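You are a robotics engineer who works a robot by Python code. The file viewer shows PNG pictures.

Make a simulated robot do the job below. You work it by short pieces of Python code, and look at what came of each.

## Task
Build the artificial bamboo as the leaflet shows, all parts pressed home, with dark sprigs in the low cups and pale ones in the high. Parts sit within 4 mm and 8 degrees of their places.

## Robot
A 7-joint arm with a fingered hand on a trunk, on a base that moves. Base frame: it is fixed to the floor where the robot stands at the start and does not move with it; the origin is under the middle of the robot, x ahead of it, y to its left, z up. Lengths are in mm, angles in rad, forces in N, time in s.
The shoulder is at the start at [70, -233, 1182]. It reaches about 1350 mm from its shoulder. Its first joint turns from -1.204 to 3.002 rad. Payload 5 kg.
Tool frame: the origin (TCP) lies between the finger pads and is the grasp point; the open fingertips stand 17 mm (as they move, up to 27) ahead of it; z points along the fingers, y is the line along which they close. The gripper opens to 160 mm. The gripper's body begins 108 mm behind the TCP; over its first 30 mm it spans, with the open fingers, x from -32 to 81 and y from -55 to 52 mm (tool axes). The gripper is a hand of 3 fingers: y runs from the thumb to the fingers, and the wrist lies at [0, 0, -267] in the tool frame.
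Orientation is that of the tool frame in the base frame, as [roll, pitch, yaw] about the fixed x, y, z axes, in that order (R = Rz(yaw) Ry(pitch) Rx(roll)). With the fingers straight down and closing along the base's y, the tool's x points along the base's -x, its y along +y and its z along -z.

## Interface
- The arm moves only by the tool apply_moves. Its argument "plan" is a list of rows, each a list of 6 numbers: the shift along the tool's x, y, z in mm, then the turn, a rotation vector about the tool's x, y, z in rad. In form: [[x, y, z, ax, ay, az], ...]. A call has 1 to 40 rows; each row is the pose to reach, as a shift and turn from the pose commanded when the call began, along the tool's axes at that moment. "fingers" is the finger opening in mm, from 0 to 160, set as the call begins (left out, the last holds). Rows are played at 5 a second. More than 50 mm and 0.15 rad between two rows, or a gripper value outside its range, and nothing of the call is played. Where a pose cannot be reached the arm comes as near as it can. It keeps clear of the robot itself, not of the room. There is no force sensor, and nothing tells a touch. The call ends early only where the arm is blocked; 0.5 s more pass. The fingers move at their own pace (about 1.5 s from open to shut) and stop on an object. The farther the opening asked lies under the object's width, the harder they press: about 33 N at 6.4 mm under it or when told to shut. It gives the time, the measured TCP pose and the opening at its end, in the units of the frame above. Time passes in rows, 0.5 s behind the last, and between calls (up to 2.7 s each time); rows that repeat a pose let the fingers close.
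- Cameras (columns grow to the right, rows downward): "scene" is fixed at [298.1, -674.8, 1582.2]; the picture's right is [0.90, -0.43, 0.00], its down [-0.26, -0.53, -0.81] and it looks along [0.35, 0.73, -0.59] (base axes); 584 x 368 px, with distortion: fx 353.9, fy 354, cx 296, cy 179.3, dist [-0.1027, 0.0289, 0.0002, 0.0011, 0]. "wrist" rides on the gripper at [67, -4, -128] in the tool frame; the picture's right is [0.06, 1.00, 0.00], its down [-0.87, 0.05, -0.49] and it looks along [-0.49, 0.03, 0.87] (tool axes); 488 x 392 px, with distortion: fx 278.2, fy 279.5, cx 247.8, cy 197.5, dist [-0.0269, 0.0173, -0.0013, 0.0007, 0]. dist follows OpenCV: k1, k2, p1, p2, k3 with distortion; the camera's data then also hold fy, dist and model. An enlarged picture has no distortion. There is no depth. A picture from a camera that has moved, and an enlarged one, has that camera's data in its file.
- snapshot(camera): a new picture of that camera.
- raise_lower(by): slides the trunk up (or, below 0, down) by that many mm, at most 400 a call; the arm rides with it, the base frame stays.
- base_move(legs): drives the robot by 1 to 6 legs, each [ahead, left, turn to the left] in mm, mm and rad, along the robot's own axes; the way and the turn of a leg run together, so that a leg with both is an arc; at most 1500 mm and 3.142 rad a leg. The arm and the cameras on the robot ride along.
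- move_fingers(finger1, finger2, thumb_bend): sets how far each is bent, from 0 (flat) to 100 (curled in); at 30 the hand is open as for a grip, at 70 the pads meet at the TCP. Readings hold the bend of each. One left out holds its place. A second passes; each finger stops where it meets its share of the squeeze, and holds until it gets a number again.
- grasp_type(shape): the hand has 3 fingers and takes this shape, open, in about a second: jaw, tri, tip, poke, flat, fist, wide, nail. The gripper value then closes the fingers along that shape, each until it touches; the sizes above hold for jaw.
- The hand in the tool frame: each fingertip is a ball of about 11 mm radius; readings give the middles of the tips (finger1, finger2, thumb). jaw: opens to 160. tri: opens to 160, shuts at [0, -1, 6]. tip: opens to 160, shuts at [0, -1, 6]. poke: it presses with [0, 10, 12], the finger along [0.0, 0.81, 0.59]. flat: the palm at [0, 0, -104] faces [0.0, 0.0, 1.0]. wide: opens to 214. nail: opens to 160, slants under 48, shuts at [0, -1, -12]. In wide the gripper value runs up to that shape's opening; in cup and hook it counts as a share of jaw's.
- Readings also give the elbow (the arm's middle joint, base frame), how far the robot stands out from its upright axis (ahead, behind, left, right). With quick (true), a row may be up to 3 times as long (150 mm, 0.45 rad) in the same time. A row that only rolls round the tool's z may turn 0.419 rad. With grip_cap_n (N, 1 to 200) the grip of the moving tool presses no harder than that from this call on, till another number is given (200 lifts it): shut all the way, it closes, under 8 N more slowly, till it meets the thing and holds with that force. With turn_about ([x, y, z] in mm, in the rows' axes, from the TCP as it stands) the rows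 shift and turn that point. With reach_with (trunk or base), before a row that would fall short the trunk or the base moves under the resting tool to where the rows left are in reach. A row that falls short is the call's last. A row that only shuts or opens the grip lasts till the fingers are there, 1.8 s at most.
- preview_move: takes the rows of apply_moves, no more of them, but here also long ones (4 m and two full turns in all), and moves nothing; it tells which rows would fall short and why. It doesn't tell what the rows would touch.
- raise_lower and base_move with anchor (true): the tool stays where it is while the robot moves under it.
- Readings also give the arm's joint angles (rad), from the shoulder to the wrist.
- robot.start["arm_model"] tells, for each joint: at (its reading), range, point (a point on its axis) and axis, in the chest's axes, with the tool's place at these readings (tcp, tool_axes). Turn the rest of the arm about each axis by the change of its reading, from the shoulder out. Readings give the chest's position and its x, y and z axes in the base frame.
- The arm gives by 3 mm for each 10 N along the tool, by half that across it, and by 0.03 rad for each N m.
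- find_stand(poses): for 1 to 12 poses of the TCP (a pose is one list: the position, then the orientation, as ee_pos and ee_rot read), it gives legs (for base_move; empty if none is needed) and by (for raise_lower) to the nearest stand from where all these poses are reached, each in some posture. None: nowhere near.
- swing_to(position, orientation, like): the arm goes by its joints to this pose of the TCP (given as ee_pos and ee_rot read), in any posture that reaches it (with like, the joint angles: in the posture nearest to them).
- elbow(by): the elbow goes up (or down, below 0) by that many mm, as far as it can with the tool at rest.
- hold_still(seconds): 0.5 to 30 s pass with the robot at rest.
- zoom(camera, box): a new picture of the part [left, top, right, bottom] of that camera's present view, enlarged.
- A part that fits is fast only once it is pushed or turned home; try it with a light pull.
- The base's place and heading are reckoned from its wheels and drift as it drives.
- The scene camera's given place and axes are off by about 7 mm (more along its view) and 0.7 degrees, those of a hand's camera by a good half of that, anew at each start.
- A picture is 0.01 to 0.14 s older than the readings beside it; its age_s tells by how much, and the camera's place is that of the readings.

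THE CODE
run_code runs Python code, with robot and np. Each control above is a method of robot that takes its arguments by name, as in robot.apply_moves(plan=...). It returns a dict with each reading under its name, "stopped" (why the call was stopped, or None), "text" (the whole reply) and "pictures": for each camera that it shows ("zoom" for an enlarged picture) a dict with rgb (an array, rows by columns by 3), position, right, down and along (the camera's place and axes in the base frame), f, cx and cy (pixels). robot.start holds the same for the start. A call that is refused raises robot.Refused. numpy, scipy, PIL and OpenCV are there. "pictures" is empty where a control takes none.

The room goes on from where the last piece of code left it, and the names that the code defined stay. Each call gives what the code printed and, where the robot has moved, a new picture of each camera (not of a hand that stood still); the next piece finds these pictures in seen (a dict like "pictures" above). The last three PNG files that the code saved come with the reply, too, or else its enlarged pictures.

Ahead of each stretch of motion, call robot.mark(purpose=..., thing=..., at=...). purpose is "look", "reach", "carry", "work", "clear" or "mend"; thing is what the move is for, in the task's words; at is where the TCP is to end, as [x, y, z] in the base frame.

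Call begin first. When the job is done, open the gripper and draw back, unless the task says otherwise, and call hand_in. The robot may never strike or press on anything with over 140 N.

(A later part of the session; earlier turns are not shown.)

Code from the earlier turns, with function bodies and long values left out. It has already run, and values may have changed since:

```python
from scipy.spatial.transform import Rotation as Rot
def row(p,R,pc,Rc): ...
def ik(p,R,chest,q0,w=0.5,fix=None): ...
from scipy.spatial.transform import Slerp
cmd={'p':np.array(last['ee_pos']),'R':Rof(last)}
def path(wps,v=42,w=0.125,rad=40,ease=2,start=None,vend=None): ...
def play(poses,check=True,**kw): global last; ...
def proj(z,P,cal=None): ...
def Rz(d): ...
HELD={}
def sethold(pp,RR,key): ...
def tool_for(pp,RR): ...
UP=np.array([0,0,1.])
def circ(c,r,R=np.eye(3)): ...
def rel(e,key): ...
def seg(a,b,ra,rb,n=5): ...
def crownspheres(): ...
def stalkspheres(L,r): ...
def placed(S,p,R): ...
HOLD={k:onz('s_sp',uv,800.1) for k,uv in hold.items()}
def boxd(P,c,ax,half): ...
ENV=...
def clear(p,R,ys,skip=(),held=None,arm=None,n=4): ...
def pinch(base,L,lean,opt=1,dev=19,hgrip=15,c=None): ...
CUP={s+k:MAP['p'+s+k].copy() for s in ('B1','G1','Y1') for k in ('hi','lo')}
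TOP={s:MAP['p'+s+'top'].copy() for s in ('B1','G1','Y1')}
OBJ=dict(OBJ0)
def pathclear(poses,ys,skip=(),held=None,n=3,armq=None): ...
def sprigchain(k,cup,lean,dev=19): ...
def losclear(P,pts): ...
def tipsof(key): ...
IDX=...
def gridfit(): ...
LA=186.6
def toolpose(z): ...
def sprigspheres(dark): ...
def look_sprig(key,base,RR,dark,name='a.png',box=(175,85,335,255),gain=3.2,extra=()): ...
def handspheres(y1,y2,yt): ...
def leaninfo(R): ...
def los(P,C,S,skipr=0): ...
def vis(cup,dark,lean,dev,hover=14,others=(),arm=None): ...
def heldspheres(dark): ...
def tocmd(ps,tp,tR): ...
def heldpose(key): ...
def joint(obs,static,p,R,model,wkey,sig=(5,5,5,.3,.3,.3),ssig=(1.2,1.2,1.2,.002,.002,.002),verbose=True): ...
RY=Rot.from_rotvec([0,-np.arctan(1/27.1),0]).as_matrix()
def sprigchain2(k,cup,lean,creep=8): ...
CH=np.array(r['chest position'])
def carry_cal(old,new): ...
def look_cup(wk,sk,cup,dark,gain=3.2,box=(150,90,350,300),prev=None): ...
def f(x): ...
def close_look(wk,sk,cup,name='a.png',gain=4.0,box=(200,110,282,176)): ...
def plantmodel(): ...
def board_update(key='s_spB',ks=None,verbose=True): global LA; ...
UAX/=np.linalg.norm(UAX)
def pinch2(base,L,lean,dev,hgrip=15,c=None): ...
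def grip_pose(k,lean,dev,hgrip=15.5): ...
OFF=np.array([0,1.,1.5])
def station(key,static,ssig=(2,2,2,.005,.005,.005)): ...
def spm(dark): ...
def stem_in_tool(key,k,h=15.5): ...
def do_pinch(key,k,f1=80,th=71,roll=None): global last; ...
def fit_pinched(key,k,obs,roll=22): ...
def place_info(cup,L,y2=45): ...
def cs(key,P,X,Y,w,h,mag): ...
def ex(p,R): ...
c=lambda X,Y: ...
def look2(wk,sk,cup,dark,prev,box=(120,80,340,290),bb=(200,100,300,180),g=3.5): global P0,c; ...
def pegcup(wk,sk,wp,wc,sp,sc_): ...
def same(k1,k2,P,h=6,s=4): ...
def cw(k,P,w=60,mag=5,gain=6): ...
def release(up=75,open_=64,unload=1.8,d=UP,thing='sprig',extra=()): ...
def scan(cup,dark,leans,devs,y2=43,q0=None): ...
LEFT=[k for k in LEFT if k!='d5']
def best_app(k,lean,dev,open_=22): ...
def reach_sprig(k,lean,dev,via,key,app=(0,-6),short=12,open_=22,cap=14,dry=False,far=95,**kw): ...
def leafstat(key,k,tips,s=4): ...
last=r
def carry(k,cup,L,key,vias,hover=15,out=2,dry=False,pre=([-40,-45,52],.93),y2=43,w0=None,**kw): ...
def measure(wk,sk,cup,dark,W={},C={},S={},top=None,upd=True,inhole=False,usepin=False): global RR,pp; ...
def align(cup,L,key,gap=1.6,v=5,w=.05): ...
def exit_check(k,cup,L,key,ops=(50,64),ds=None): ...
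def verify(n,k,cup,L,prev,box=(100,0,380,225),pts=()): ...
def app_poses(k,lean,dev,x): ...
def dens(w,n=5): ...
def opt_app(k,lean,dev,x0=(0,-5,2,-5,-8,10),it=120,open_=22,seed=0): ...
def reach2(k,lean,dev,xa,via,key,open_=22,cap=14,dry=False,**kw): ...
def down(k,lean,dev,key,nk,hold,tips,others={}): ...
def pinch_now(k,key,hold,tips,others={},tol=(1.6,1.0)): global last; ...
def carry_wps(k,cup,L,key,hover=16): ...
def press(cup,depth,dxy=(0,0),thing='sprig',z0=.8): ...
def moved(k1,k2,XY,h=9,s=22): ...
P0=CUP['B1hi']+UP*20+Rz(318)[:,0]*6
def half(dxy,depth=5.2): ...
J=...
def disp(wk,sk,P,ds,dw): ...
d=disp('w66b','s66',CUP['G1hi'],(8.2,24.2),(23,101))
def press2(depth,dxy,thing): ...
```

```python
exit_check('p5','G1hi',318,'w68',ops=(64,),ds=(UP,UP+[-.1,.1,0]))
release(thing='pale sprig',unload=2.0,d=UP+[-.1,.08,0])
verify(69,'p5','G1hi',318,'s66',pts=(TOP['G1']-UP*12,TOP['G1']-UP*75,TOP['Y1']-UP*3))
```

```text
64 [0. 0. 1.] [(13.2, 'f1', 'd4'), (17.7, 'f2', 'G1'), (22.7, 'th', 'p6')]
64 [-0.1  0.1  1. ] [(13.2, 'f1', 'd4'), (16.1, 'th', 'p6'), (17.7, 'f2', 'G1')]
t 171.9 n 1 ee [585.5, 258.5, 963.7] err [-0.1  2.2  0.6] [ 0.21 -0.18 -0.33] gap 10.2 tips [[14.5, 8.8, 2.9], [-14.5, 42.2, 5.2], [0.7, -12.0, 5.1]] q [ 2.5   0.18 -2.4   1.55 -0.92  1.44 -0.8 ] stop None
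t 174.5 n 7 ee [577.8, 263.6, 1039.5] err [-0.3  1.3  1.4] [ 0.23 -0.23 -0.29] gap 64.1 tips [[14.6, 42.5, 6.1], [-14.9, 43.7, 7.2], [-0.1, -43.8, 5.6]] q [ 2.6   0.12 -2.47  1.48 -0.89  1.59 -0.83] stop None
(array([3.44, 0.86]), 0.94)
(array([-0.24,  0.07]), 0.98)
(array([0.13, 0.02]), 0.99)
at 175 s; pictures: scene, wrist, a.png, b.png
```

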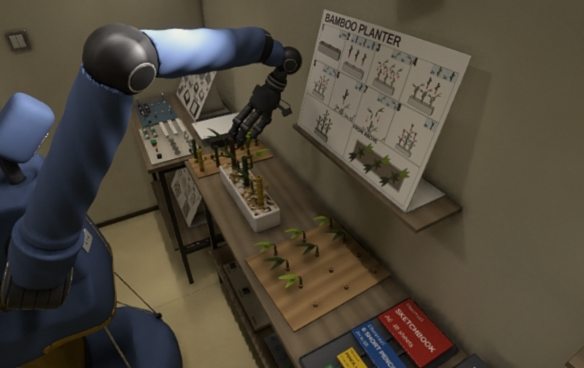

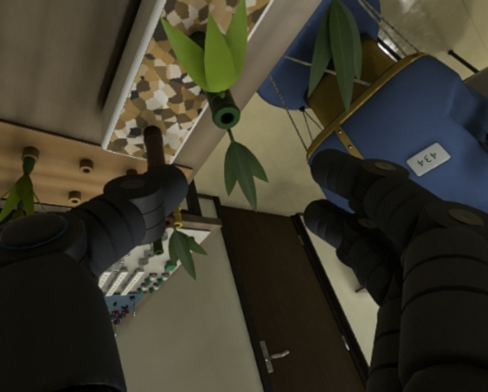

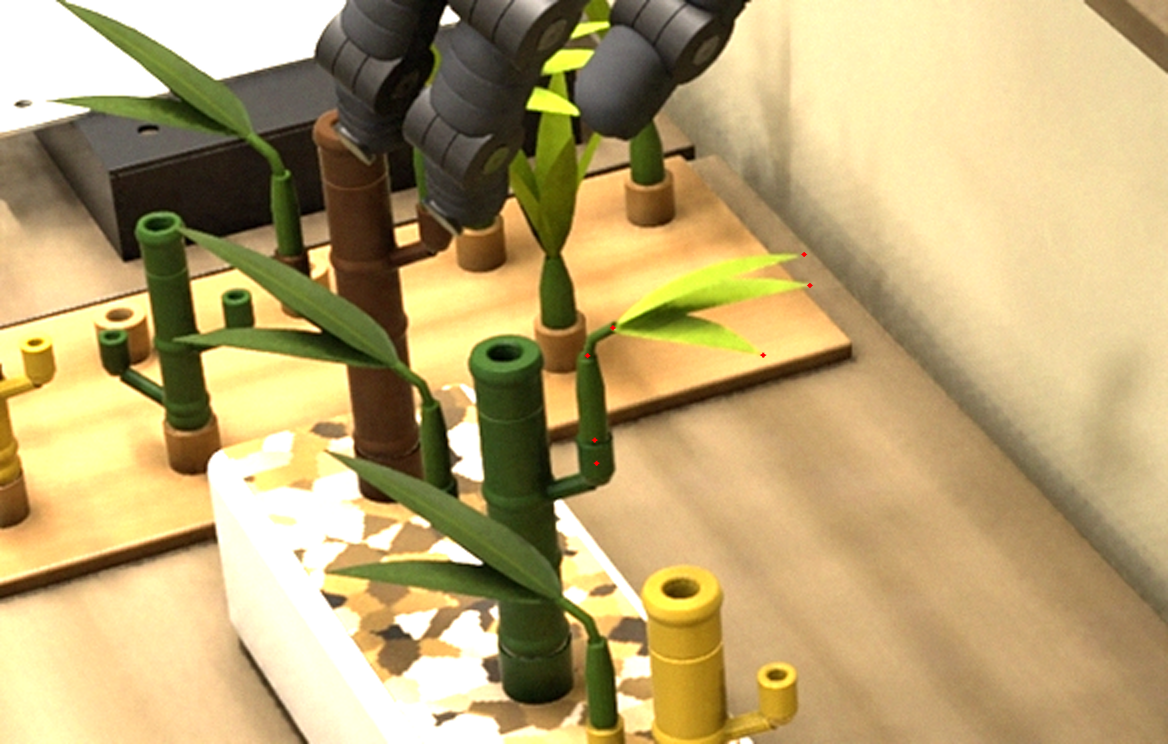

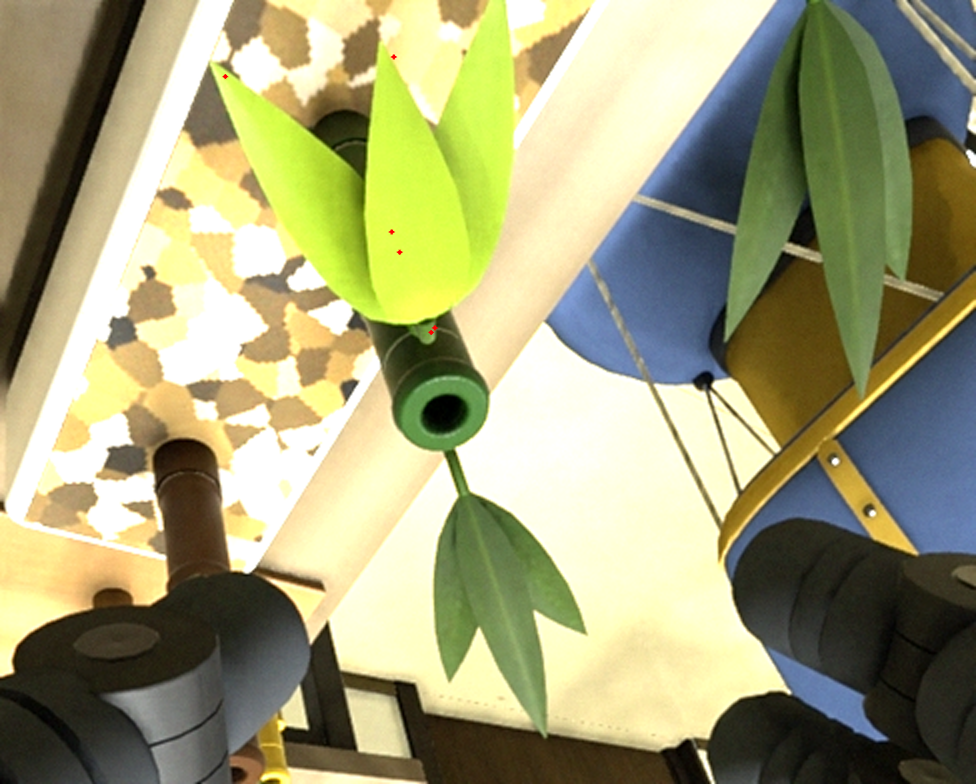

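```python
OBJ['p5']=placed(sprigspheres(False)[3:],CUP['G1hi']-UP*.8,Rz(318))
def scan2(cup,dark,leans,devs,y2=43,q0=None):
    L=138 if dark else 318
    for lean in leans:
        for dev in devs:
            p,R=pinch2(CUP[cup],L,lean,dev,16)
            q,e,pts=ik(p,R,CH,np.array([2.6,0.1,-2,2,-1.3,.3,2.8]) if dark else (np.array([2.4,.4,-2.1,1.7,-1.1,1,-.6]) if q0 is None else q0),w=1)
            cl=clear(p,R,(8,y2,-10),arm=pts,n=30);ce=[x for x in cl if x[2] in ENV][:1];co=[x for x in cl if x[2] not in ENV][:2]
            print(lean,dev,leaninfo(R),q.round(2)[[1,4,6]],round(e,1),co,ce,vis(cup,dark,lean,dev,hover=9,arm=pts))
scan2('Y1hi',False,(8,14,20),(20,35,45,55))
```

```text
8 20 (9, 311) [ 0.46 -1.17 -0.83] 0.0 [(4.5, 'th', 'Y1'), (7.0, 'f1', 'Y1')] [(22.7, 'palm', 'shelf')] ['w:-6leaf', 'w:-7leaf', 's:3f1', 's:5f1']
8 35 (9, 296) [ 0.5  -1.19 -0.56] 0.0 [(6.9, 'f1', 'Y1'), (7.4, 'f2', 'Y1')] [(20.5, 'palm', 'shelf')] ['w:-1f1', 'w:-1f1', 's:3f1', 's:5f1']
8 45 (9, 286) [ 0.53 -1.2  -0.37] 0.0 [(4.8, 'f2', 'Y1'), (5.0, 'f1', 'Y1')] [(20.6, 'palm', 'shelf')] ['w:-1f1', 'w:-1f1', 's:4f1', 's:5f1']
8 55 (9, 276) [ 0.54 -1.21 -0.19] 0.0 [(0.4, 'f2', 'd4'), (2.2, 'f1', 'Y1')] [(22.0, 'palm', 'shelf')] ['w:-1f1', 'w:-1f1', 's:4f1', 's:6f1']
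14 20 (14, 320) [ 0.45 -1.17 -0.88] 0.0 [(4.5, 'th', 'Y1'), (6.9, 'f1', 'Y1')] [(6.2, 'palm', 'shelf')] ['w:-4leaf', 'w:-3leaf', 's:3f1', 's:5f1']
14 35 (14, 305) [ 0.52 -1.18 -0.59] 0.0 [(6.8, 'f1', 'Y1'), (7.6, 'th', 'Y1')] [(11.7, 'palm', 'shelf')] ['w:-1leaf', 'w:-1leaf', 's:3f1', 's:4f1']
14 45 (14, 295) [ 0.56 -1.19 -0.39] 0.0 [(5.0, 'f2', 'Y1'), (5.5, 'f1', 'Y1')] [(13.8, 'palm', 'shelf')] ['w:0f1', 'w:1f1', 's:3f1', 's:5f1']
14 55 (14, 285) [ 0.59 -1.18 -0.19] 0.0 [(3.1, 'f1', 'Y1'), (3.4, 'f2', 'd4')] [(17.7, 'palm', 'shelf')] ['w:0f1', 'w:1f1', 's:4f1', 's:6f1']
20 20 (20, 324) [ 0.43 -1.16 -0.92] 0.0 [(4.5, 'th', 'Y1'), (6.7, 'f1', 'Y1')] [(-11.3, 'palm', 'shelf')] ['w:0leaf', 'w:1leaf', 's:3f1', 's:4f1']
20 35 (20, 309) [ 0.53 -1.18 -0.61] 0.0 [(6.6, 'f1', 'Y1'), (7.6, 'th', 'Y1')] [(-0.8, 'palm', 'shelf')] ['w:-1leaf', 'w:-1leaf', 's:3f1', 's:4f1']
20 45 (20, 299) [ 0.59 -1.17 -0.4 ] 0.0 [(5.7, 'f2', 'Y1'), (6.0, 'f1', 'Y1')] [(7.8, 'palm', 'shelf')] ['w:2f1', 'w:3f1', 's:3f1', 's:4f1']
20 55 (20, 289) [ 0.64 -1.16 -0.19] 0.0 [(3.6, 'f1', 'Y1'), (4.4, 'f2', 'Y1')] [(16.1, 'palm', 'shelf')] ['w:2f1', 'w:3f1', 's:4f1', 's:5f1']
at 175 s; pictures: none, as the robot has not moved
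```

```python
for key,L in (('w49',139.4),('w55',139.2),('w61',318),('w68',318)):
    tp,tR=toolpose(key);s=tR.T@UP;x=tR.T@Rz(L)[:,0];u=tR@UAX
    print(key,s.round(3),'s.UAX deg',np.degrees(np.arcsin(s@UAX)).round(1),'dev',round((L-np.degrees(np.arctan2(u[1],u[0]))-53.6)%360,1),leaninfo(tR))
```

```text
w49 [-0.42  0.2  -0.89] s.UAX deg -2.0 dev 38.4 (28, 126)
w55 [-0.32  0.35 -0.88] s.UAX deg 8.3 dev 10.2 (28, 174)
w61 [-0.39  0.34 -0.85] s.UAX deg 5.5 dev 11.4 (31, 345)
w68 [-0.39  0.3  -0.87] s.UAX deg 3.6 dev 14.2 (30, 339)
at 175 s; pictures: none, as the robot has not moved
```

```python
UAX0=UAX.copy();UAX=np.array([.626,.775,.02]);UAX/=np.linalg.norm(UAX)
scan2('Y1hi',False,(2,7,12),(30,40,50))
print()
scan2('Y2hi',False,(7,12,18),(30,40,50))
```

```text
2 30 (2, 357) [ 0.41 -1.23 -0.67] 0.0 [(6.6, 'th', 'Y1'), (7.8, 'f1', 'Y1')] [(33.0, 'palm', 'shelf')] ['w:-3leaf', 'w:-3leaf', 's:4f1', 's:6f1']
2 40 (2, 347) [ 0.42 -1.25 -0.5 ] 0.0 [(5.7, 'f1', 'Y1'), (6.1, 'f2', 'Y1')] [(29.2, 'palm', 'shelf')] ['w:-2f1', 'w:-2f1', 's:4f1', 's:6f1']
2 50 (2, 337) [ 0.43 -1.27 -0.33] 0.0 [(1.0, 'f2', 'd4'), (3.0, 'f1', 'Y1')] [(25.9, 'palm', 'shelf')] ['w:-2f1', 'w:-2f1', 's:5f1', 's:6f1']
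7 30 (7, 336) [ 0.41 -1.23 -0.71] 0.0 [(6.5, 'th', 'Y1'), (7.7, 'f1', 'Y1')] [(22.8, 'palm', 'shelf')] ['w:-6leaf', 'w:-6leaf', 's:4f1', 's:5f1']
7 40 (7, 326) [ 0.44 -1.25 -0.53] 0.0 [(6.0, 'f2', 'Y1'), (6.2, 'f1', 'Y1')] [(19.4, 'palm', 'shelf')] ['w:-1leaf', 'w:-1leaf', 's:4f1', 's:6f1']
7 50 (7, 316) [ 0.46 -1.26 -0.35] 0.0 [(3.2, 'f2', 'd4'), (3.9, 'f1', 'Y1')] [(17.2, 'palm', 'shelf')] ['w:-1f1', 'w:-1f1', 's:5f1', 's:6f1']
12 30 (12, 332) [ 0.41 -1.23 -0.75] 0.0 [(6.4, 'th', 'Y1'), (7.7, 'f1', 'Y1')] [(8.2, 'palm', 'shelf')] ['w:-7leaf', 'w:-6leaf', 's:4f1', 's:5f1']
12 40 (12, 322) [ 0.45 -1.24 -0.56] 0.0 [(6.3, 'f2', 'Y1'), (6.7, 'f1', 'Y1')] [(9.4, 'palm', 'shelf')] ['w:-3leaf', 'w:-2leaf', 's:4f1', 's:5f1']
12 50 (12, 312) [ 0.49 -1.25 -0.37] 0.0 [(4.2, 'f2', 'Y1'), (4.4, 'f1', 'Y1')] [(10.9, 'palm', 'shelf')] ['w:0f1', 'w:1f1', 's:4f1', 's:6f1']

7 30 (7, 336) [ 0.34 -1.3  -0.84] 0.0 [(57.0, 'th', 'p5'), (60.1, 'th', 'Y1')] [(26.8, 'th', 'shelf')] ['w:-6leaf', 'w:-6leaf', 's:5f1', 's:7f1']
7 40 (7, 326) [ 0.37 -1.33 -0.67] 0.0 [(57.7, 'th', 'p5'), (60.8, 'th', 'Y1')] [(17.1, 'th', 'shelf')] ['w:-1leaf', 'w:-1leaf', 's:5f1', 's:7f1']
7 50 (7, 316) [ 0.4  -1.35 -0.48] 0.0 [(58.7, 'th', 'p5'), (60.8, 'f2', 'd4')] [(8.7, 'th', 'shelf')] ['w:-1f1', 'w:-1f1', 's:6f1', 's:8f1']
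12 30 (12, 332) [ 0.32 -1.28 -0.89] 0.0 [(57.0, 'th', 'p5'), (60.0, 'th', 'Y1')] [(19.1, 'palm', 'shelf')] ['w:-7leaf', 'w:-6leaf', 's:5f1', 's:7f1']
12 40 (12, 322) [ 0.37 -1.32 -0.7 ] 0.0 [(57.7, 'th', 'p5'), (60.7, 'th', 'Y1')] [(10.3, 'th', 'shelf')] ['w:-3leaf', 'w:-2leaf', 's:5f1', 's:7f1']
12 50 (12, 312) [ 0.42 -1.34 -0.5 ] 0.0 [(58.7, 'th', 'p5'), (61.3, 'th', 'Y1')] [(1.7, 'th', 'shelf')] ['w:0f1', 'w:1f1', 's:6f1', 's:7f1']
18 30 (18, 331) [ 0.28 -1.21 -0.91] 0.0 [(57.0, 'th', 'p5'), (60.0, 'th', 'Y1')] [(6.2, 'palm', 'shelf')] ['w:-3leaf', 'w:-3leaf', 's:5f1', 's:6f1']
18 40 (18, 321) [ 0.37 -1.3  -0.73] 0.0 [(57.6, 'th', 'p5'), (60.6, 'th', 'Y1')] [(0.4, 'th', 'shelf')] ['w:-3leaf', 'w:-3leaf', 's:5f1', 's:7f1']
18 50 (18, 311) [ 0.45 -1.33 -0.52] 0.0 [(58.6, 'th', 'p5'), (61.3, 'th', 'Y1')] [(-5.1, 'th', 'shelf')] ['w:2f1', 'w:3f1', 's:5f1', 's:7f1']
at 175 s; pictures: none, as the robot has not moved
```

```python
board_update('s_spF',ks=LEFT)
for lean,dev in ((6,36),(6,28)):
    p,R=grip_pose('p4',lean,dev);print(leaninfo(R),clear(p,R,(22,22,-23),n=4),clear(p,R,(22,44,-23),n=4))
xa=opt_app('p4',6,36,x0=(3,0,0,0,0,4),it=80)
```

```text
board [-2.04  3.08  0.22] 5 0.2
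(6, 217) [(-1.7, 'f2', 'd2'), (9.3, 'f1', 'p4'), (10.2, 'th', 'p4'), (11.0, 'f1', 'd2')] [(-11.8, 'f2', 'd2'), (9.3, 'f1', 'p4'), (10.2, 'th', 'p4'), (11.0, 'f1', 'd2')]
(6, 225) [(-2.6, 'f2', 'd2'), (8.4, 'f1', 'd1'), (9.3, 'f1', 'p4'), (10.2, 'th', 'p4')] [(-4.7, 'f2', 'd2'), (8.4, 'f1', 'd1'), (9.3, 'f1', 'p4'), (10.2, 'th', 'p4')]
[ 5.1 -8.5  4.9  0.6 -2.7 -0.3] [(8.5, 'f1', 'p4'), (8.7, 'f2', 'd2'), (14.1, 'th', 'p4'), (17.9, 'f1', 'd2')]
at 175 s; pictures: 665_zoom.png
```

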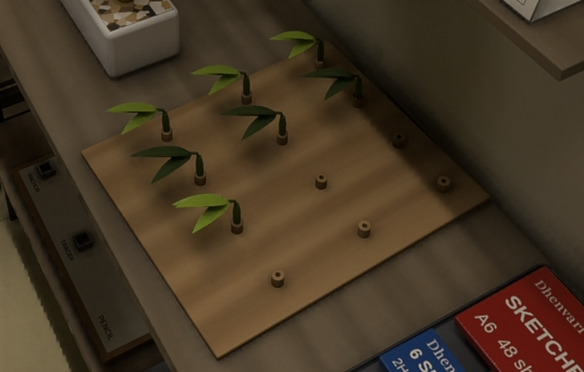

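```python
for lean in (4,8,12):
    for dev in (8,14,20,28,36,44):
        p,R=grip_pose('p4',lean,dev);a=clear(p,R,(22,22,-23),n=2);b=[x for x in clear(p,R,(22,44,-23),n=6) if x[1]=='f2'][:1]
        p,R=pinch2(CUP['Y1hi'],318,lean,dev,16);cl=clear(p,R,(8,43,-10),n=30)
        print(lean,dev,a,b,'|',[x for x in cl if x[2] not in ENV][:1],[x for x in cl if x[2] in ENV][:1])
```

```text
4 8 [(0.8, 'f1', 'd1'), (5.9, 'f2', 'd2')] [(1.7, 'f2', 'd1')] | [(1.8, 'th', 'Y1')] [(20.0, 'cam', 'shelf')]
4 14 [(1.9, 'f2', 'd2'), (2.4, 'f1', 'd1')] [(-1.5, 'f2', 'd2')] | [(3.2, 'th', 'Y1')] [(23.2, 'cam', 'shelf')]
4 20 [(-0.7, 'f2', 'd2'), (4.5, 'f1', 'd1')] [(-6.1, 'f2', 'd2')] | [(4.4, 'th', 'Y1')] [(27.2, 'cam', 'shelf')]
4 28 [(-4.4, 'f2', 'd2'), (8.4, 'f1', 'd1')] [(-6.0, 'f2', 'd2')] | [(6.1, 'th', 'Y1')] [(29.6, 'palm', 'shelf')]
4 36 [(-2.8, 'f2', 'd2'), (8.7, 'f1', 'd2')] [(-11.1, 'f2', 'd2')] | [(6.8, 'th', 'Y1')] [(26.5, 'palm', 'shelf')]
4 44 [(2.6, 'f2', 'd2'), (3.6, 'f1', 'd2')] [(-9.3, 'f2', 'd2')] | [(5.0, 'f1', 'Y1')] [(23.8, 'palm', 'shelf')]
8 8 [(2.2, 'f1', 'd1'), (9.3, 'f1', 'p4')] [(3.2, 'f2', 'd1')] | [(1.8, 'th', 'Y1')] [(19.1, 'cam', 'shelf')]
8 14 [(3.1, 'f1', 'd1'), (6.0, 'f2', 'd2')] [(1.9, 'f2', 'd2')] | [(3.1, 'th', 'Y1')] [(21.6, 'cam', 'shelf')]
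8 20 [(2.6, 'f2', 'd2'), (4.9, 'f1', 'd1')] [(-2.5, 'f2', 'd2')] | [(4.4, 'th', 'Y1')] [(22.1, 'palm', 'shelf')]
8 28 [(-0.8, 'f2', 'd2'), (8.3, 'f1', 'd1')] [(-4.9, 'f2', 'd2')] | [(6.1, 'th', 'Y1')] [(21.2, 'palm', 'shelf')]
8 36 [(-0.3, 'f2', 'd2'), (9.3, 'f1', 'p4')] [(-11.8, 'f2', 'd2')] | [(6.8, 'th', 'Y1')] [(18.8, 'palm', 'shelf')]
8 44 [(3.6, 'f2', 'd2'), (7.7, 'f1', 'd2')] [(-8.8, 'f2', 'd2')] | [(5.1, 'f2', 'Y1')] [(16.6, 'palm', 'shelf')]
12 8 [(3.3, 'f1', 'd1'), (9.2, 'f1', 'p4')] [(5.3, 'f2', 'd1')] | [(1.7, 'th', 'Y1')] [(12.0, 'palm', 'shelf')]
12 14 [(3.9, 'f1', 'd1'), (7.9, 'f2', 'd2')] [(5.7, 'f2', 'd2')] | [(3.0, 'th', 'Y1')] [(10.2, 'palm', 'shelf')]
12 20 [(4.8, 'f2', 'd2'), (5.4, 'f1', 'd1')] [(1.8, 'f2', 'd2')] | [(4.3, 'th', 'Y1')] [(8.9, 'palm', 'shelf')]
12 28 [(2.5, 'f2', 'd2'), (8.1, 'f1', 'd1')] [(-3.7, 'f2', 'd2')] | [(6.0, 'th', 'Y1')] [(8.2, 'palm', 'shelf')]
12 36 [(2.8, 'f2', 'd2'), (9.3, 'f1', 'p4')] [(-10.7, 'f2', 'd2')] | [(6.7, 'th', 'Y1')] [(8.7, 'palm', 'shelf')]
12 44 [(5.4, 'f2', 'd2'), (9.3, 'f1', 'p4')] [(-8.1, 'f2', 'd2')] | [(5.3, 'f2', 'Y1')] [(10.3, 'palm', 'shelf')]
at 175 s; pictures: none, as the robot has not moved
```

```python
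Hs=dict(HELD);P0s=P0.copy()
def retest(wk,sk,cup,dark,L,W,C,S):
    global P0,c
    sethold(CUP[cup]+UP*15,Rz(L),wk)
    P0=PC;c=lambda X,Y:cs(sk,P0,X,Y,130,130,8)
    a=measure(wk,sk,cup,dark,W=W,C=C,S=S,upd=False,usepin=True)
    C2={k:v for k,v in C.items() if k!='peg'}
    b=measure(wk,sk,cup,dark,W=W,C=C2,S=S,upd=False,usepin=True)
    print('>>> diff',(b[0]+b[1]@[0,0,-7.6])-(a[0]+a[1]@[0,0,-7.6]))
PC=CUP['G1hi']+UP*20+Rz(318)[:,0]*6
retest('w66','s66','G1hi',False,318,dict(l=(748,165),r=(307,304),m=(628,397)),dict(peg=(402,469),cup=(398,430)),dict(peg=(439,730),cup=(458,754)))
PC=CUP['B1hi']+UP*20+Rz(318)[:,0]*6
retest('w60','s60','B1hi',False,318,dict(l=(797,176),r=(359,316),m=(709,405)),dict(peg=(388,471),cup=(381,480)),dict(peg=(475,755),cup=(470,749)))
HELD.update(Hs);P0=P0s
```

```text
cam [-1.79  0.37  1.73] [0.02 0.04 0.01] [0.1, 0.1]
fit [582.05 253.81 952.14] tilt [ 0.59 -0.46] yaw -42.3 sd [0.15 0.16 0.18] [0.34 0.32 0.49] res [-0.3  0.5  1.2  0.1 -0.7 -0.4 -0.  -0.4 -0.1 -0.8 -1.1 -1. ]
peg-cup [-0.77  1.32  1.61] base-cup [-0.69  1.26  9.21] grip h 16.1
peg [581.92 253.89 944.44] [0.09 0.09] cup [582.76 252.55 942.94] [0.01 0.01] d [-0.84  1.34  1.49]
cam [-1.79  0.37  1.73] [0.02 0.04 0.01] [0.1, 0.1]
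fit [582.11 253.82 951.97] tilt [ 0.5  -0.41] yaw -42.3 sd [0.25 0.65 0.49] [0.38 0.44 0.61] res [-0.4  0.5  1.2  0.  -0.6 -0.4  0.3 -0.2 -1.1 -1. ]
peg-cup [-0.69  1.33  1.45] base-cup [-0.63  1.27  9.05] grip h 16.2
>>> diff [ 0.07  0.01 -0.16]
cam [-0.56  1.15  1.21] [ 0.02  0.02 -0.01] [0.0, 0.1]
fit [576.69 367.06 964.47] tilt [-0.1   0.14] yaw -41.8 sd [0.16 0.15 0.18] [0.35 0.32 0.51] res [-1.8  0.5  2.5 -0.6 -0.8 -0.1  0.2 -0.4  0.4 -1.1 -0.9 -1.5]
peg-cup [ 0.25 -0.91  0.16] base-cup [ 0.24 -0.89  7.76] grip h 16.5
peg [576.59 367.14 956.67] [0.08 0.08] cup [576.51 367.91 956.73] [0.02 0.02] d [ 0.08 -0.77 -0.06]
cam [-0.56  1.15  1.21] [ 0.02  0.02 -0.01] [0.0, 0.1]
fit [576.5  366.23 964.85] tilt [0.21 0.41] yaw -41.3 sd [0.25 0.64 0.44] [0.4  0.44 0.63] res [-1.1  0.1  2.2 -0.6 -1.1  0.3  0.5 -0.5 -1.7 -1.5]
peg-cup [ 0.03 -1.78  0.54] base-cup [ 0.05 -1.72  8.14] grip h 16.2
>>> diff [-0.23 -0.86  0.38]
at 175 s; pictures: none, as the robot has not moved
```

```python
ROLL=15
xa=opt_app('p4',10,18,x0=(3,-3,2,0,0,4),it=80)
p,R=grip_pose('p4',10,18);print([ (y,clear(p,R,(22,y,-23),n=2)) for y in (22,32,36,44)])
p,R=pinch2(CUP['Y1hi'],318,10,18,16);print([ (y,clear(p,R,(8,y,-10),n=3)) for y in (30,36,44)])
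reach2('p4',10,18,xa,[((545,170,1058),.35),((540,0,1010),.85)],'w70',dry=True)
```

```text
[ 3.9  1.6  9.3  0.2 -0.9  2.3] [(7.3, 'f2', 'd2'), (7.5, 'f1', 'p4'), (11.2, 'th', 'p4'), (12.2, 'f1', 'd1')]
[(22, [(4.1, 'f2', 'd2'), (4.9, 'f1', 'd1')]), (32, [(2.2, 'f2', 'd2'), (4.9, 'f1', 'd1')]), (36, [(2.6, 'f2', 'd2'), (4.9, 'f1', 'd1')]), (44, [(0.4, 'f2', 'd2'), (4.9, 'f1', 'd1')])]
[(30, [(0.8, 'f2', 'Y1'), (3.9, 'th', 'Y1'), (7.8, 'f1', 'Y1')]), (36, [(3.9, 'th', 'Y1'), (6.8, 'f2', 'Y1'), (7.8, 'f1', 'Y1')]), (44, [(3.9, 'th', 'Y1'), (7.8, 'f1', 'Y1'), (14.8, 'f2', 'Y1')])]
24 [(4.6, 'f2', 'd2'), (7.3, 'f1', 'p4'), (9.5, 'f1', 'd1'), (10.5, 'th', 'p4'), (15.3, 'cam', 'shelf'), (18.5, 'arm', 'leaflet')]
DRY every row is in reach
at 175 s; pictures: scene, wrist
```

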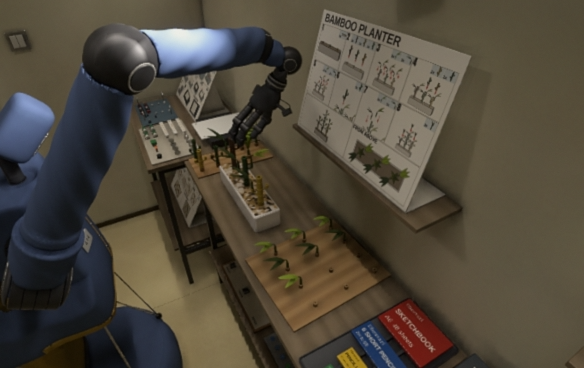

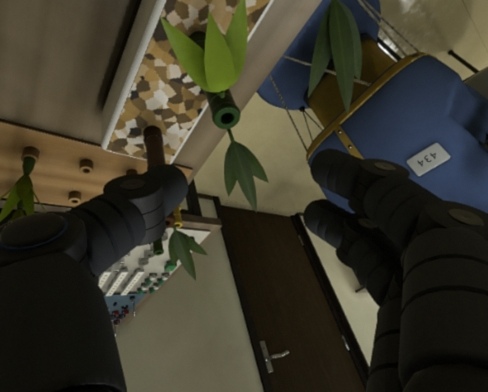

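```python
reach2('p4',10,18,xa,[((535,185,1058),.38),((535,0,1010),.85)],'w70')
```

```text
24 [(4.6, 'f2', 'd2'), (7.2, 'f1', 'p4'), (9.5, 'f1', 'd1'), (10.5, 'th', 'p4'), (19.0, 'f2', 'p4'), (21.9, 'cam', 'shelf')]
t 180.0 n 24 ee [575.4, -141.3, 832.0] err [1.9 1.2 1.1] [-0.04 -0.46 -0.19] gap 22.1 tips [[15.1, 21.2, 6.3], [-14.8, 21.0, 6.5], [0.2, -23.7, 4.8]] q [ 2.52  1.02 -2.28  1.98 -1.34  0.46  0.82] stop None
w70 {'h': [425.0, 333.0], 't': [450.0, 428.0], 'b': [463.0, 412.0], 'l': [716.0, -52.0], 'r': [280.0, -53.0], 'm': [562.0, -96.0], 'peg': [419.0, 311.0]}
{'d1': [870.0, 321.0], 'd2': [742.0, 763.0]}
at 180 s; pictures: scene, wrist, a.png
```

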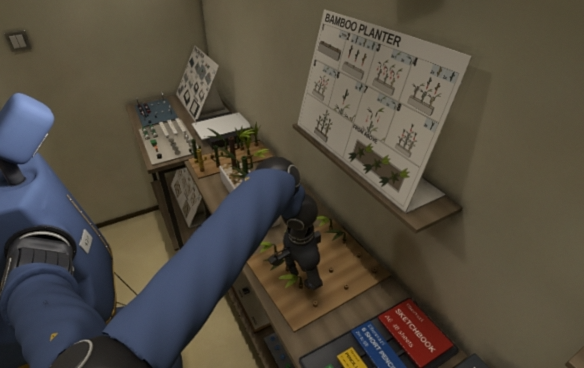

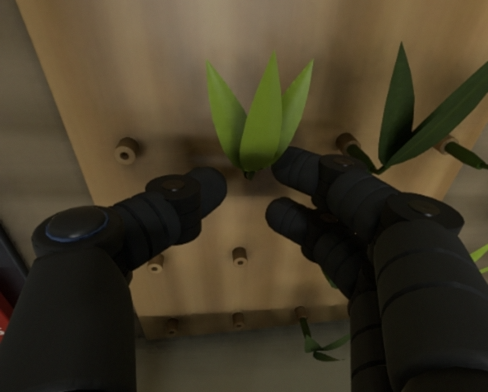

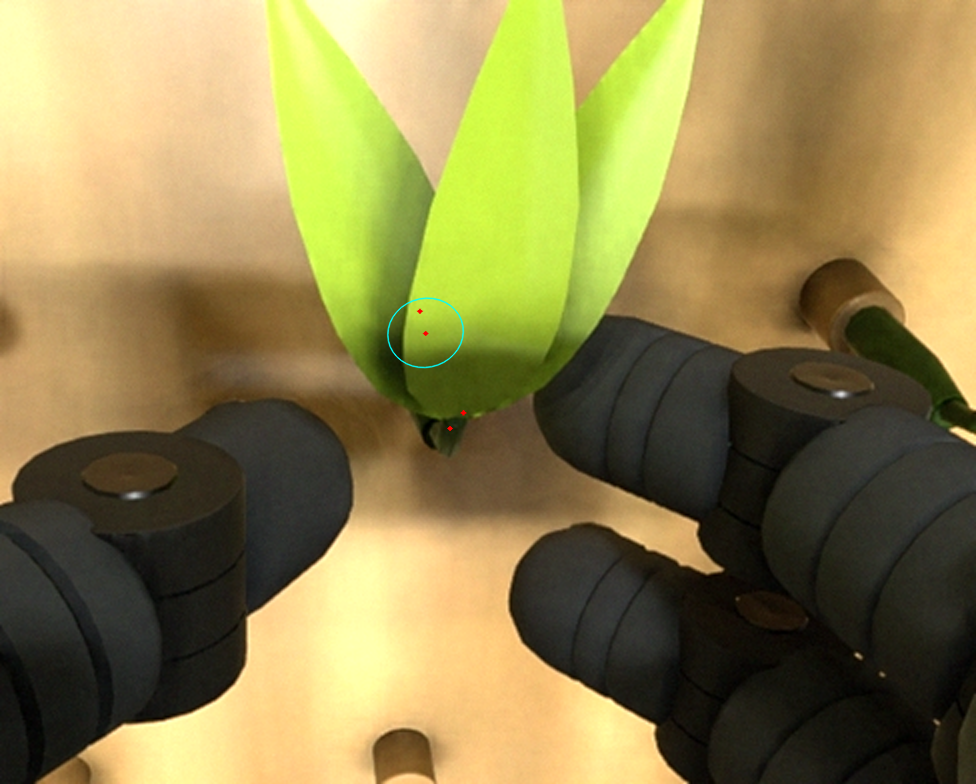

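```python
def wide(key,k,box=(100,30,400,290)):
    look_sprig(key,HOLD[k],Rz(LA)@RY.T,k[0]=='d',box=box,gain=2.3,extra=[circ(HOLD[j],5.5,np.eye(3)) for j in IDX if j!=k])
    print({j:proj(key,HOLD[j]).round().tolist() for j in IDX if j!=k and 0<proj(key,HOLD[j])[0]<976 and 0<proj(key,HOLD[j])[1]<784})
wide('w70','p4')
```

```text
w70 {'h': [473.0, 364.0], 't': [491.0, 433.0], 'b': [500.0, 422.0], 'l': [685.0, 84.0], 'r': [367.0, 83.0], 'm': [573.0, 51.0], 'peg': [469.0, 348.0]}
{'p2': [928.0, 660.0], 'd1': [797.0, 355.0], 'd2': [703.0, 677.0], 'p5': [463.0, 695.0], 'd4': [116.0, 374.0], 'd5': [205.0, 714.0]}
at 180 s; pictures: a.png
```

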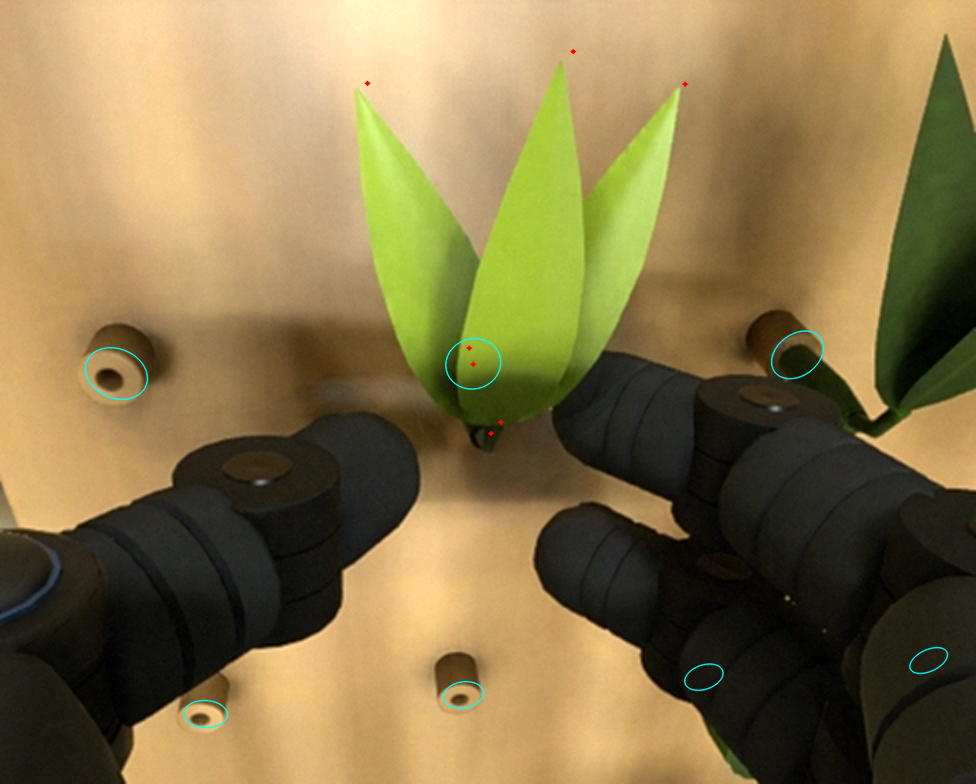

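```python
down('p4',10,18,'w70','w71',None,{'l':(680,86),'r':(355,87),'m':(561,61)},{'d4':(109,379),'p5':(459,698),'d5':(200,718),'d1':(793,360)})
wide('w71','p4')
```

```text
cam [-0.53  1.06 -1.  ] [ 0.01 -0.    0.01] [0.1, -0.4, -0.0, 0.4, 0.1, 0.1, 0.1, -0.5, -0.7, 0.8, 0.4, 0.5, 0.2, -0.7]
[ -1.85  -0.96 -10.3 ]
t 181.1 n 3 ee [572.7, -141.6, 822.1] err [1.  1.9 1.5] [ 0.14 -0.16 -0.23] gap 22.1 tips [[15.1, 21.2, 6.3], [-14.8, 21.0, 6.5], [0.2, -23.7, 4.8]] q [ 2.51  1.03 -2.28  1.98 -1.33  0.46  0.82] stop None
w71 {'h': [431.0, 381.0], 't': [459.0, 486.0], 'b': [475.0, 474.0], 'l': [752.0, -2.0], 'r': [286.0, -1.0], 'm': [599.0, -39.0], 'peg': [425.0, 356.0]}
{'d1': [891.0, 365.0]}
w71 {'h': [477.0, 399.0], 't': [498.0, 475.0], 'b': [509.0, 467.0], 'l': [711.0, 120.0], 'r': [371.0, 120.0], 'm': [600.0, 93.0], 'peg': [472.0, 381.0]}
{'p2': [943.0, 693.0], 'd1': [813.0, 387.0], 'd2': [713.0, 712.0], 'p5': [465.0, 733.0], 'd4': [105.0, 411.0], 'd5': [198.0, 755.0]}
at 181 s; pictures: scene, wrist, a.png
```

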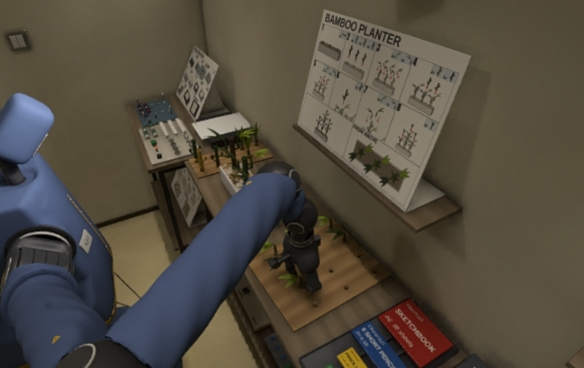

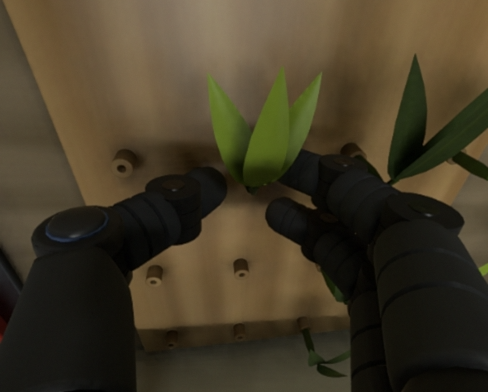

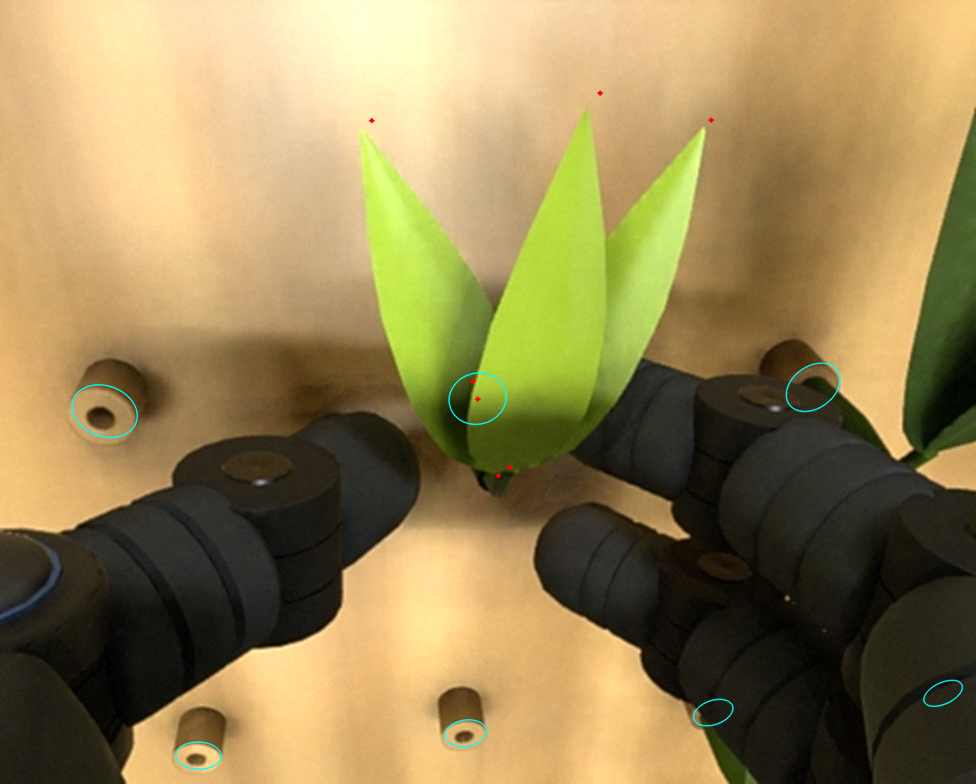

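```python
def pinch_now(k,key,hold,tips,others={},tol=(1.6,1.0),f2=54,y2=44,box=None):
    global last
    station(key,[(key,HOLD[k],hold,2)]*(hold is not None)+[(key,HOLD[j],u,2) for j,u in others.items()]+leafstat(key,k,tips),ssig=(1.5,1.5,1.5,.002,.002,.002))
    o=stem_in_tool(key,k);tp,tR=toolpose(key);cl=clear(tp,tR,(22,y2,-23),n=3);print(cl)
    if abs(o[0])>tol[0] or abs(o[1])>tol[1] or cl[0][0]<1.0: print('NOT PINCHED');return o
    r=robot.move_fingers(finger2=f2);last=r
    do_pinch(key,k)
    if box: wide(key+'p',k,box)
o=pinch_now('p4','w71',None,{'l':(705,126),'r':(360,128),'m':(587,108)},{'d4':(99,418),'p5':(464,736),'d5':(195,759)},f2=57,y2=37,box=(100,30,400,290))
```

```text
cam [-0.91  0.89 -0.62] [ 0.   -0.02 -0.06] [0.3, -0.5, -0.8, 0.4, 0.0, 0.2, -0.6, 0.6, 0.5, 0.4, 0.4, -0.9]
stem pt [ 7.29 -0.4   4.66] grip height 16.2 along pinch -0.7 across 0.1
[(2.3, 'f2', 'd2'), (4.9, 'f1', 'd1'), (9.4, 'th', 'p4')]
[72.0, 56.0, 70.0] [[15.6, 8.1, 1.5], [-14.8, 38.2, 6.6], [-0.2, -10.0, 4.1]] 183.4
w71p {'h': [472.0, 275.0], 't': [495.0, 371.0], 'b': [491.0, 364.0], 'l': [580.0, -102.0], 'r': [164.0, 20.0], 'm': [354.0, -60.0], 'peg': [467.0, 252.0]}
w71p {'h': [476.0, 403.0], 't': [496.0, 480.0], 'b': [507.0, 472.0], 'l': [708.0, 127.0], 'r': [367.0, 128.0], 'm': [595.0, 102.0], 'peg': [471.0, 385.0]}
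{'p2': [943.0, 696.0], 'd1': [812.0, 391.0], 'd2': [712.0, 715.0], 'p5': [464.0, 736.0], 'd4': [102.0, 416.0], 'd5': [197.0, 759.0]}
at 183 s; pictures: scene, wrist, a.png
```

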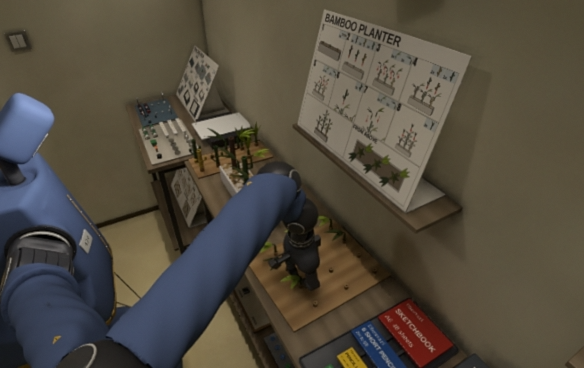

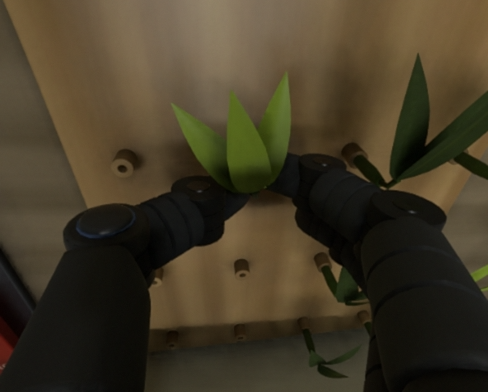

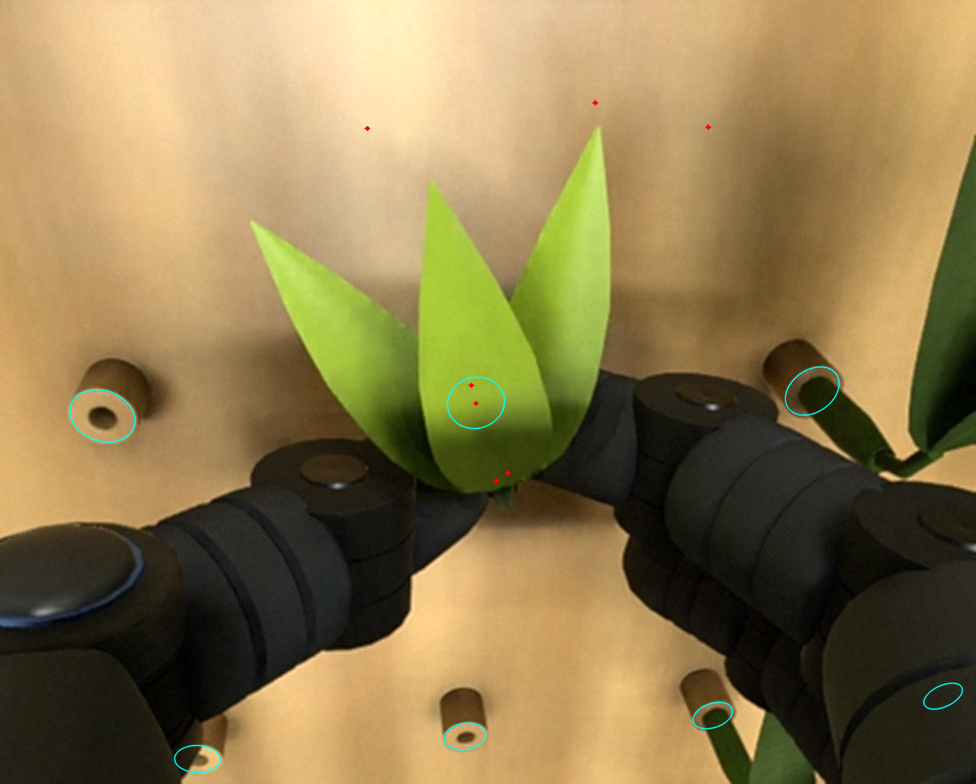

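```python
pp,RR=fit_pinched('w71p','p4',[('l',(599,124),3),('r',(250,220),3),('m',(431,178),4)],roll=18)
LEFT.remove('p4')
place_info('Y1hi',319,y2=38)
p,R=tool_for(CUP['Y1hi'],Rz(319));u=R@UAX;print('dev',(319-np.degrees(np.arctan2(u[1],u[0]))-53.6)%360,np.degrees(np.arcsin(HELD['R'][:,2]@UAX)))
carry('p4','Y1hi',319,'w71p',[((545,0,990),.55)],pre=([-4,-22,48],.95),out=3,y2=38,dry=True)
```

```text
fit [ 565.91 -141.36  801.3 ] tilt [0.24 1.45] yaw -159.4 sd [0.54 0.58 0.78] [0.6  0.51 0.52] res [-0.7  0.4  0.5 -0.   0.1 -0.2 -0.7 -0.1  0.5]
grip pt [7.28 0.6  3.95] stem [-0.12  0.15 -0.98] line.stem 3.4
Y1hi (11, 353) [ 2.54  0.35 -2.3   1.7  -1.26  1.04 -1.03] 0.0 [(4.6, 'th', 'Y1'), (7.6, 'f1', 'Y1'), (9.2, 'f2', 'Y1'), (12.8, 'palm', 'shelf'), (18.1, 'th', 'p5')]
dev 14.297707230826177 1.2244929052328848
26 [(-7.7, 'cam', 'shelf'), (0.0, 'palm', 'shelf'), (3.7, 'held', 'Y1'), (5.1, 'f2', 'd2'), (8.2, 'cam', 'leaflet'), (8.8, 'th', 'shelf'), (9.1, 'th', 'Y1')]
DRY every row is in reach
at 183 s; pictures: scene, wrist
```

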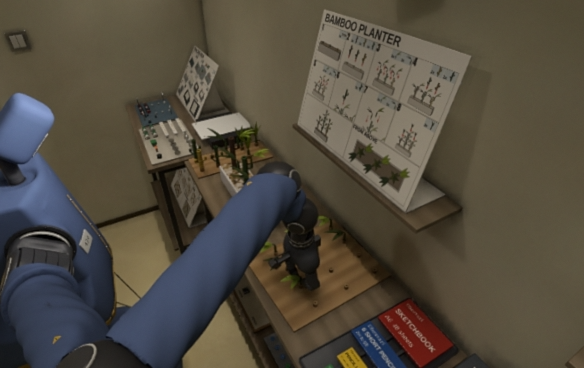

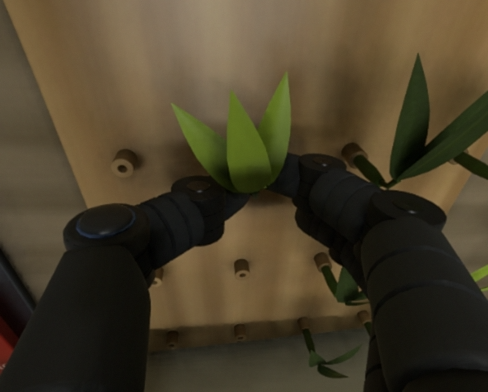

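```python
def Ry_(d): return Rot.from_rotvec([0,np.radians(d),0]).as_matrix()
def end_wps(e,x):
    return [(e[0]+[x[0],x[1],52],Ry_(x[2])@Rz(x[3])@e[1]),(e[0]+[x[4],x[5],24],Ry_(x[6])@Rz(x[7])@e[1],22),(e[0],Ry_(x[8])@e[1],12)]
def opt_end(e,x0,ys,held,skip,it=150,seed=0,envm=12):
    rng=np.random.default_rng(seed)
    def f(x):
        w=end_wps(e,x);cl=pathclear(dens(w,4)+[w[-1][:2]],ys,skip=skip,held=held,n=6)
        return -sum(np.exp(-(d-(envm if en in ENV else 0))/3) for d,h,en in cl)-2e-4*np.sum(np.square(x))-5e-3*x[8]**2,cl
    x=np.array(x0,float);b,cl=f(x)
    for i in range(it):
        xn=x+rng.normal(size=9)*[5,5,2,4,2,2,1.5,3,.7]*(1-i/it*.7)*(rng.random(9)<.4);v,c_=f(xn)
        if v>b: x,b,cl=xn,v,c_
    print(x.round(1),cl);return x
w,e,Rs,tp,tR=carry_wps('p4','Y1hi',319,'w71p',hover=15);e=(e[0]+Rz(319)[:,0]*2,e[1])
xe=opt_end(e,(-6,-14,-9,-12,2,-2,-6,-6,-2),(8,38,-10),heldspheres(False),('p4',))
```

```text
[-3.3 -2.5 -6.9  1.  -4.8 -2.7 -9.9 -2.5 -9.3] [(6.0, 'held', 'Y1'), (9.0, 'th', 'Y1'), (11.0, 'f2', 'Y1'), (16.3, 'f1', 'Y1'), (17.9, 'cam', 'shelf'), (20.6, 'th', 'p5')]
at 183 s; pictures: none, as the robot has not moved
```

```python
def carry3(k,cup,L,key,vias,xe,hover=15,out=2,y2=43,dry=False,envm=10,w0=None):
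    w,e,Rs,tp,tR=carry_wps(k,cup,L,key,hover=hover);e=(e[0]+Rz(L)[:,0]*out,e[1]);E=end_wps(e,xe)
    if w0 is not None: w=w[:w0]
    sl=Slerp([0,1],Rot.from_matrix([tR,E[0][1]]))
    W=list(w)+[(np.array(v,float),sl(s).as_matrix() if np.isscalar(s) else s) for v,s in vias]+E
    ps=path(W,start=(tp,tR));pd=path(W,start=(tp,tR),v=15,w=.05,ease=5)
    cl=pathclear(pd[3:],(8,y2,-10),skip=(k,),held=heldspheres(k[0]=='d'),n=9,armq=np.array(last['joint angles']));print(len(ps),cl)
    pc=tocmd(ps,tp,tR)
    if dry or cl[0][0]<2 or any(en in ENV and d<envm for d,h,en in cl): print('DRY',robot.preview_move(plan=[row(a,b,cmd['p'],cmd['R']) for a,b in pc])['text'].split('\n')[0]);return False
    robot.mark(purpose='carry',thing='dark sprig' if k[0]=='d' else 'pale sprig',at=list(tool_for(CUP[cup],Rz(L))[0]))
    play(pc);return True
if carry3('p4','Y1hi',319,'w71p',[((540,10,995),.6)],(-6,-6,-9,-3,-3,-2,-8.5,-2,-6),y2=38):
    pp,RR=look2('w72','s72','Y1hi',False,'w72',box=(120,40,380,290),g=3.0)
    print(proj('w72',TOP['Y1']))
```

```text
27 [(4.9, 'held', 'Y1'), (5.2, 'f2', 'd2'), (8.5, 'th', 'Y1'), (12.0, 'cam', 'shelf'), (12.2, 'f2', 'Y1'), (16.2, 'f1', 'Y1'), (20.4, 'th', 'p5'), (20.5, 'f1', 'd1'), (24.5, 'palm', 'shelf')]
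t 189.1 n 27 ee [588.0, 143.5, 972.5] err [0.5 1.9 0.9] [ 0.02 -0.37  0.01] gap 9.1 tips [[15.1, 10.4, 2.1], [-14.8, 38.2, 6.6], [0.4, -9.0, 4.1]] q [ 2.58  0.39 -2.24  1.76 -1.25  0.94 -0.96] stop None
pred peg-cup [ 3.52 -2.06  8.72] [-6.34  0.13]
scene crop: cup [444. 769.] {'h': [484.0, 566.0], 't': [419.0, 224.0], 'b': [518.0, 102.0], 'peg': [502.0, 661.0]}
wrist {'h': [476.0, 389.0], 't': [501.0, 476.0], 'b': [502.0, 475.0], 'l': [601.0, 99.0], 'r': [242.0, 197.0], 'm': [429.0, 153.0], 'peg': [470.0, 368.0]} close: peg [430. 561.] cup [448. 555.]
[515.54 525.38]
at 189 s; pictures: scene, wrist, a.png, b.png, c.png
```

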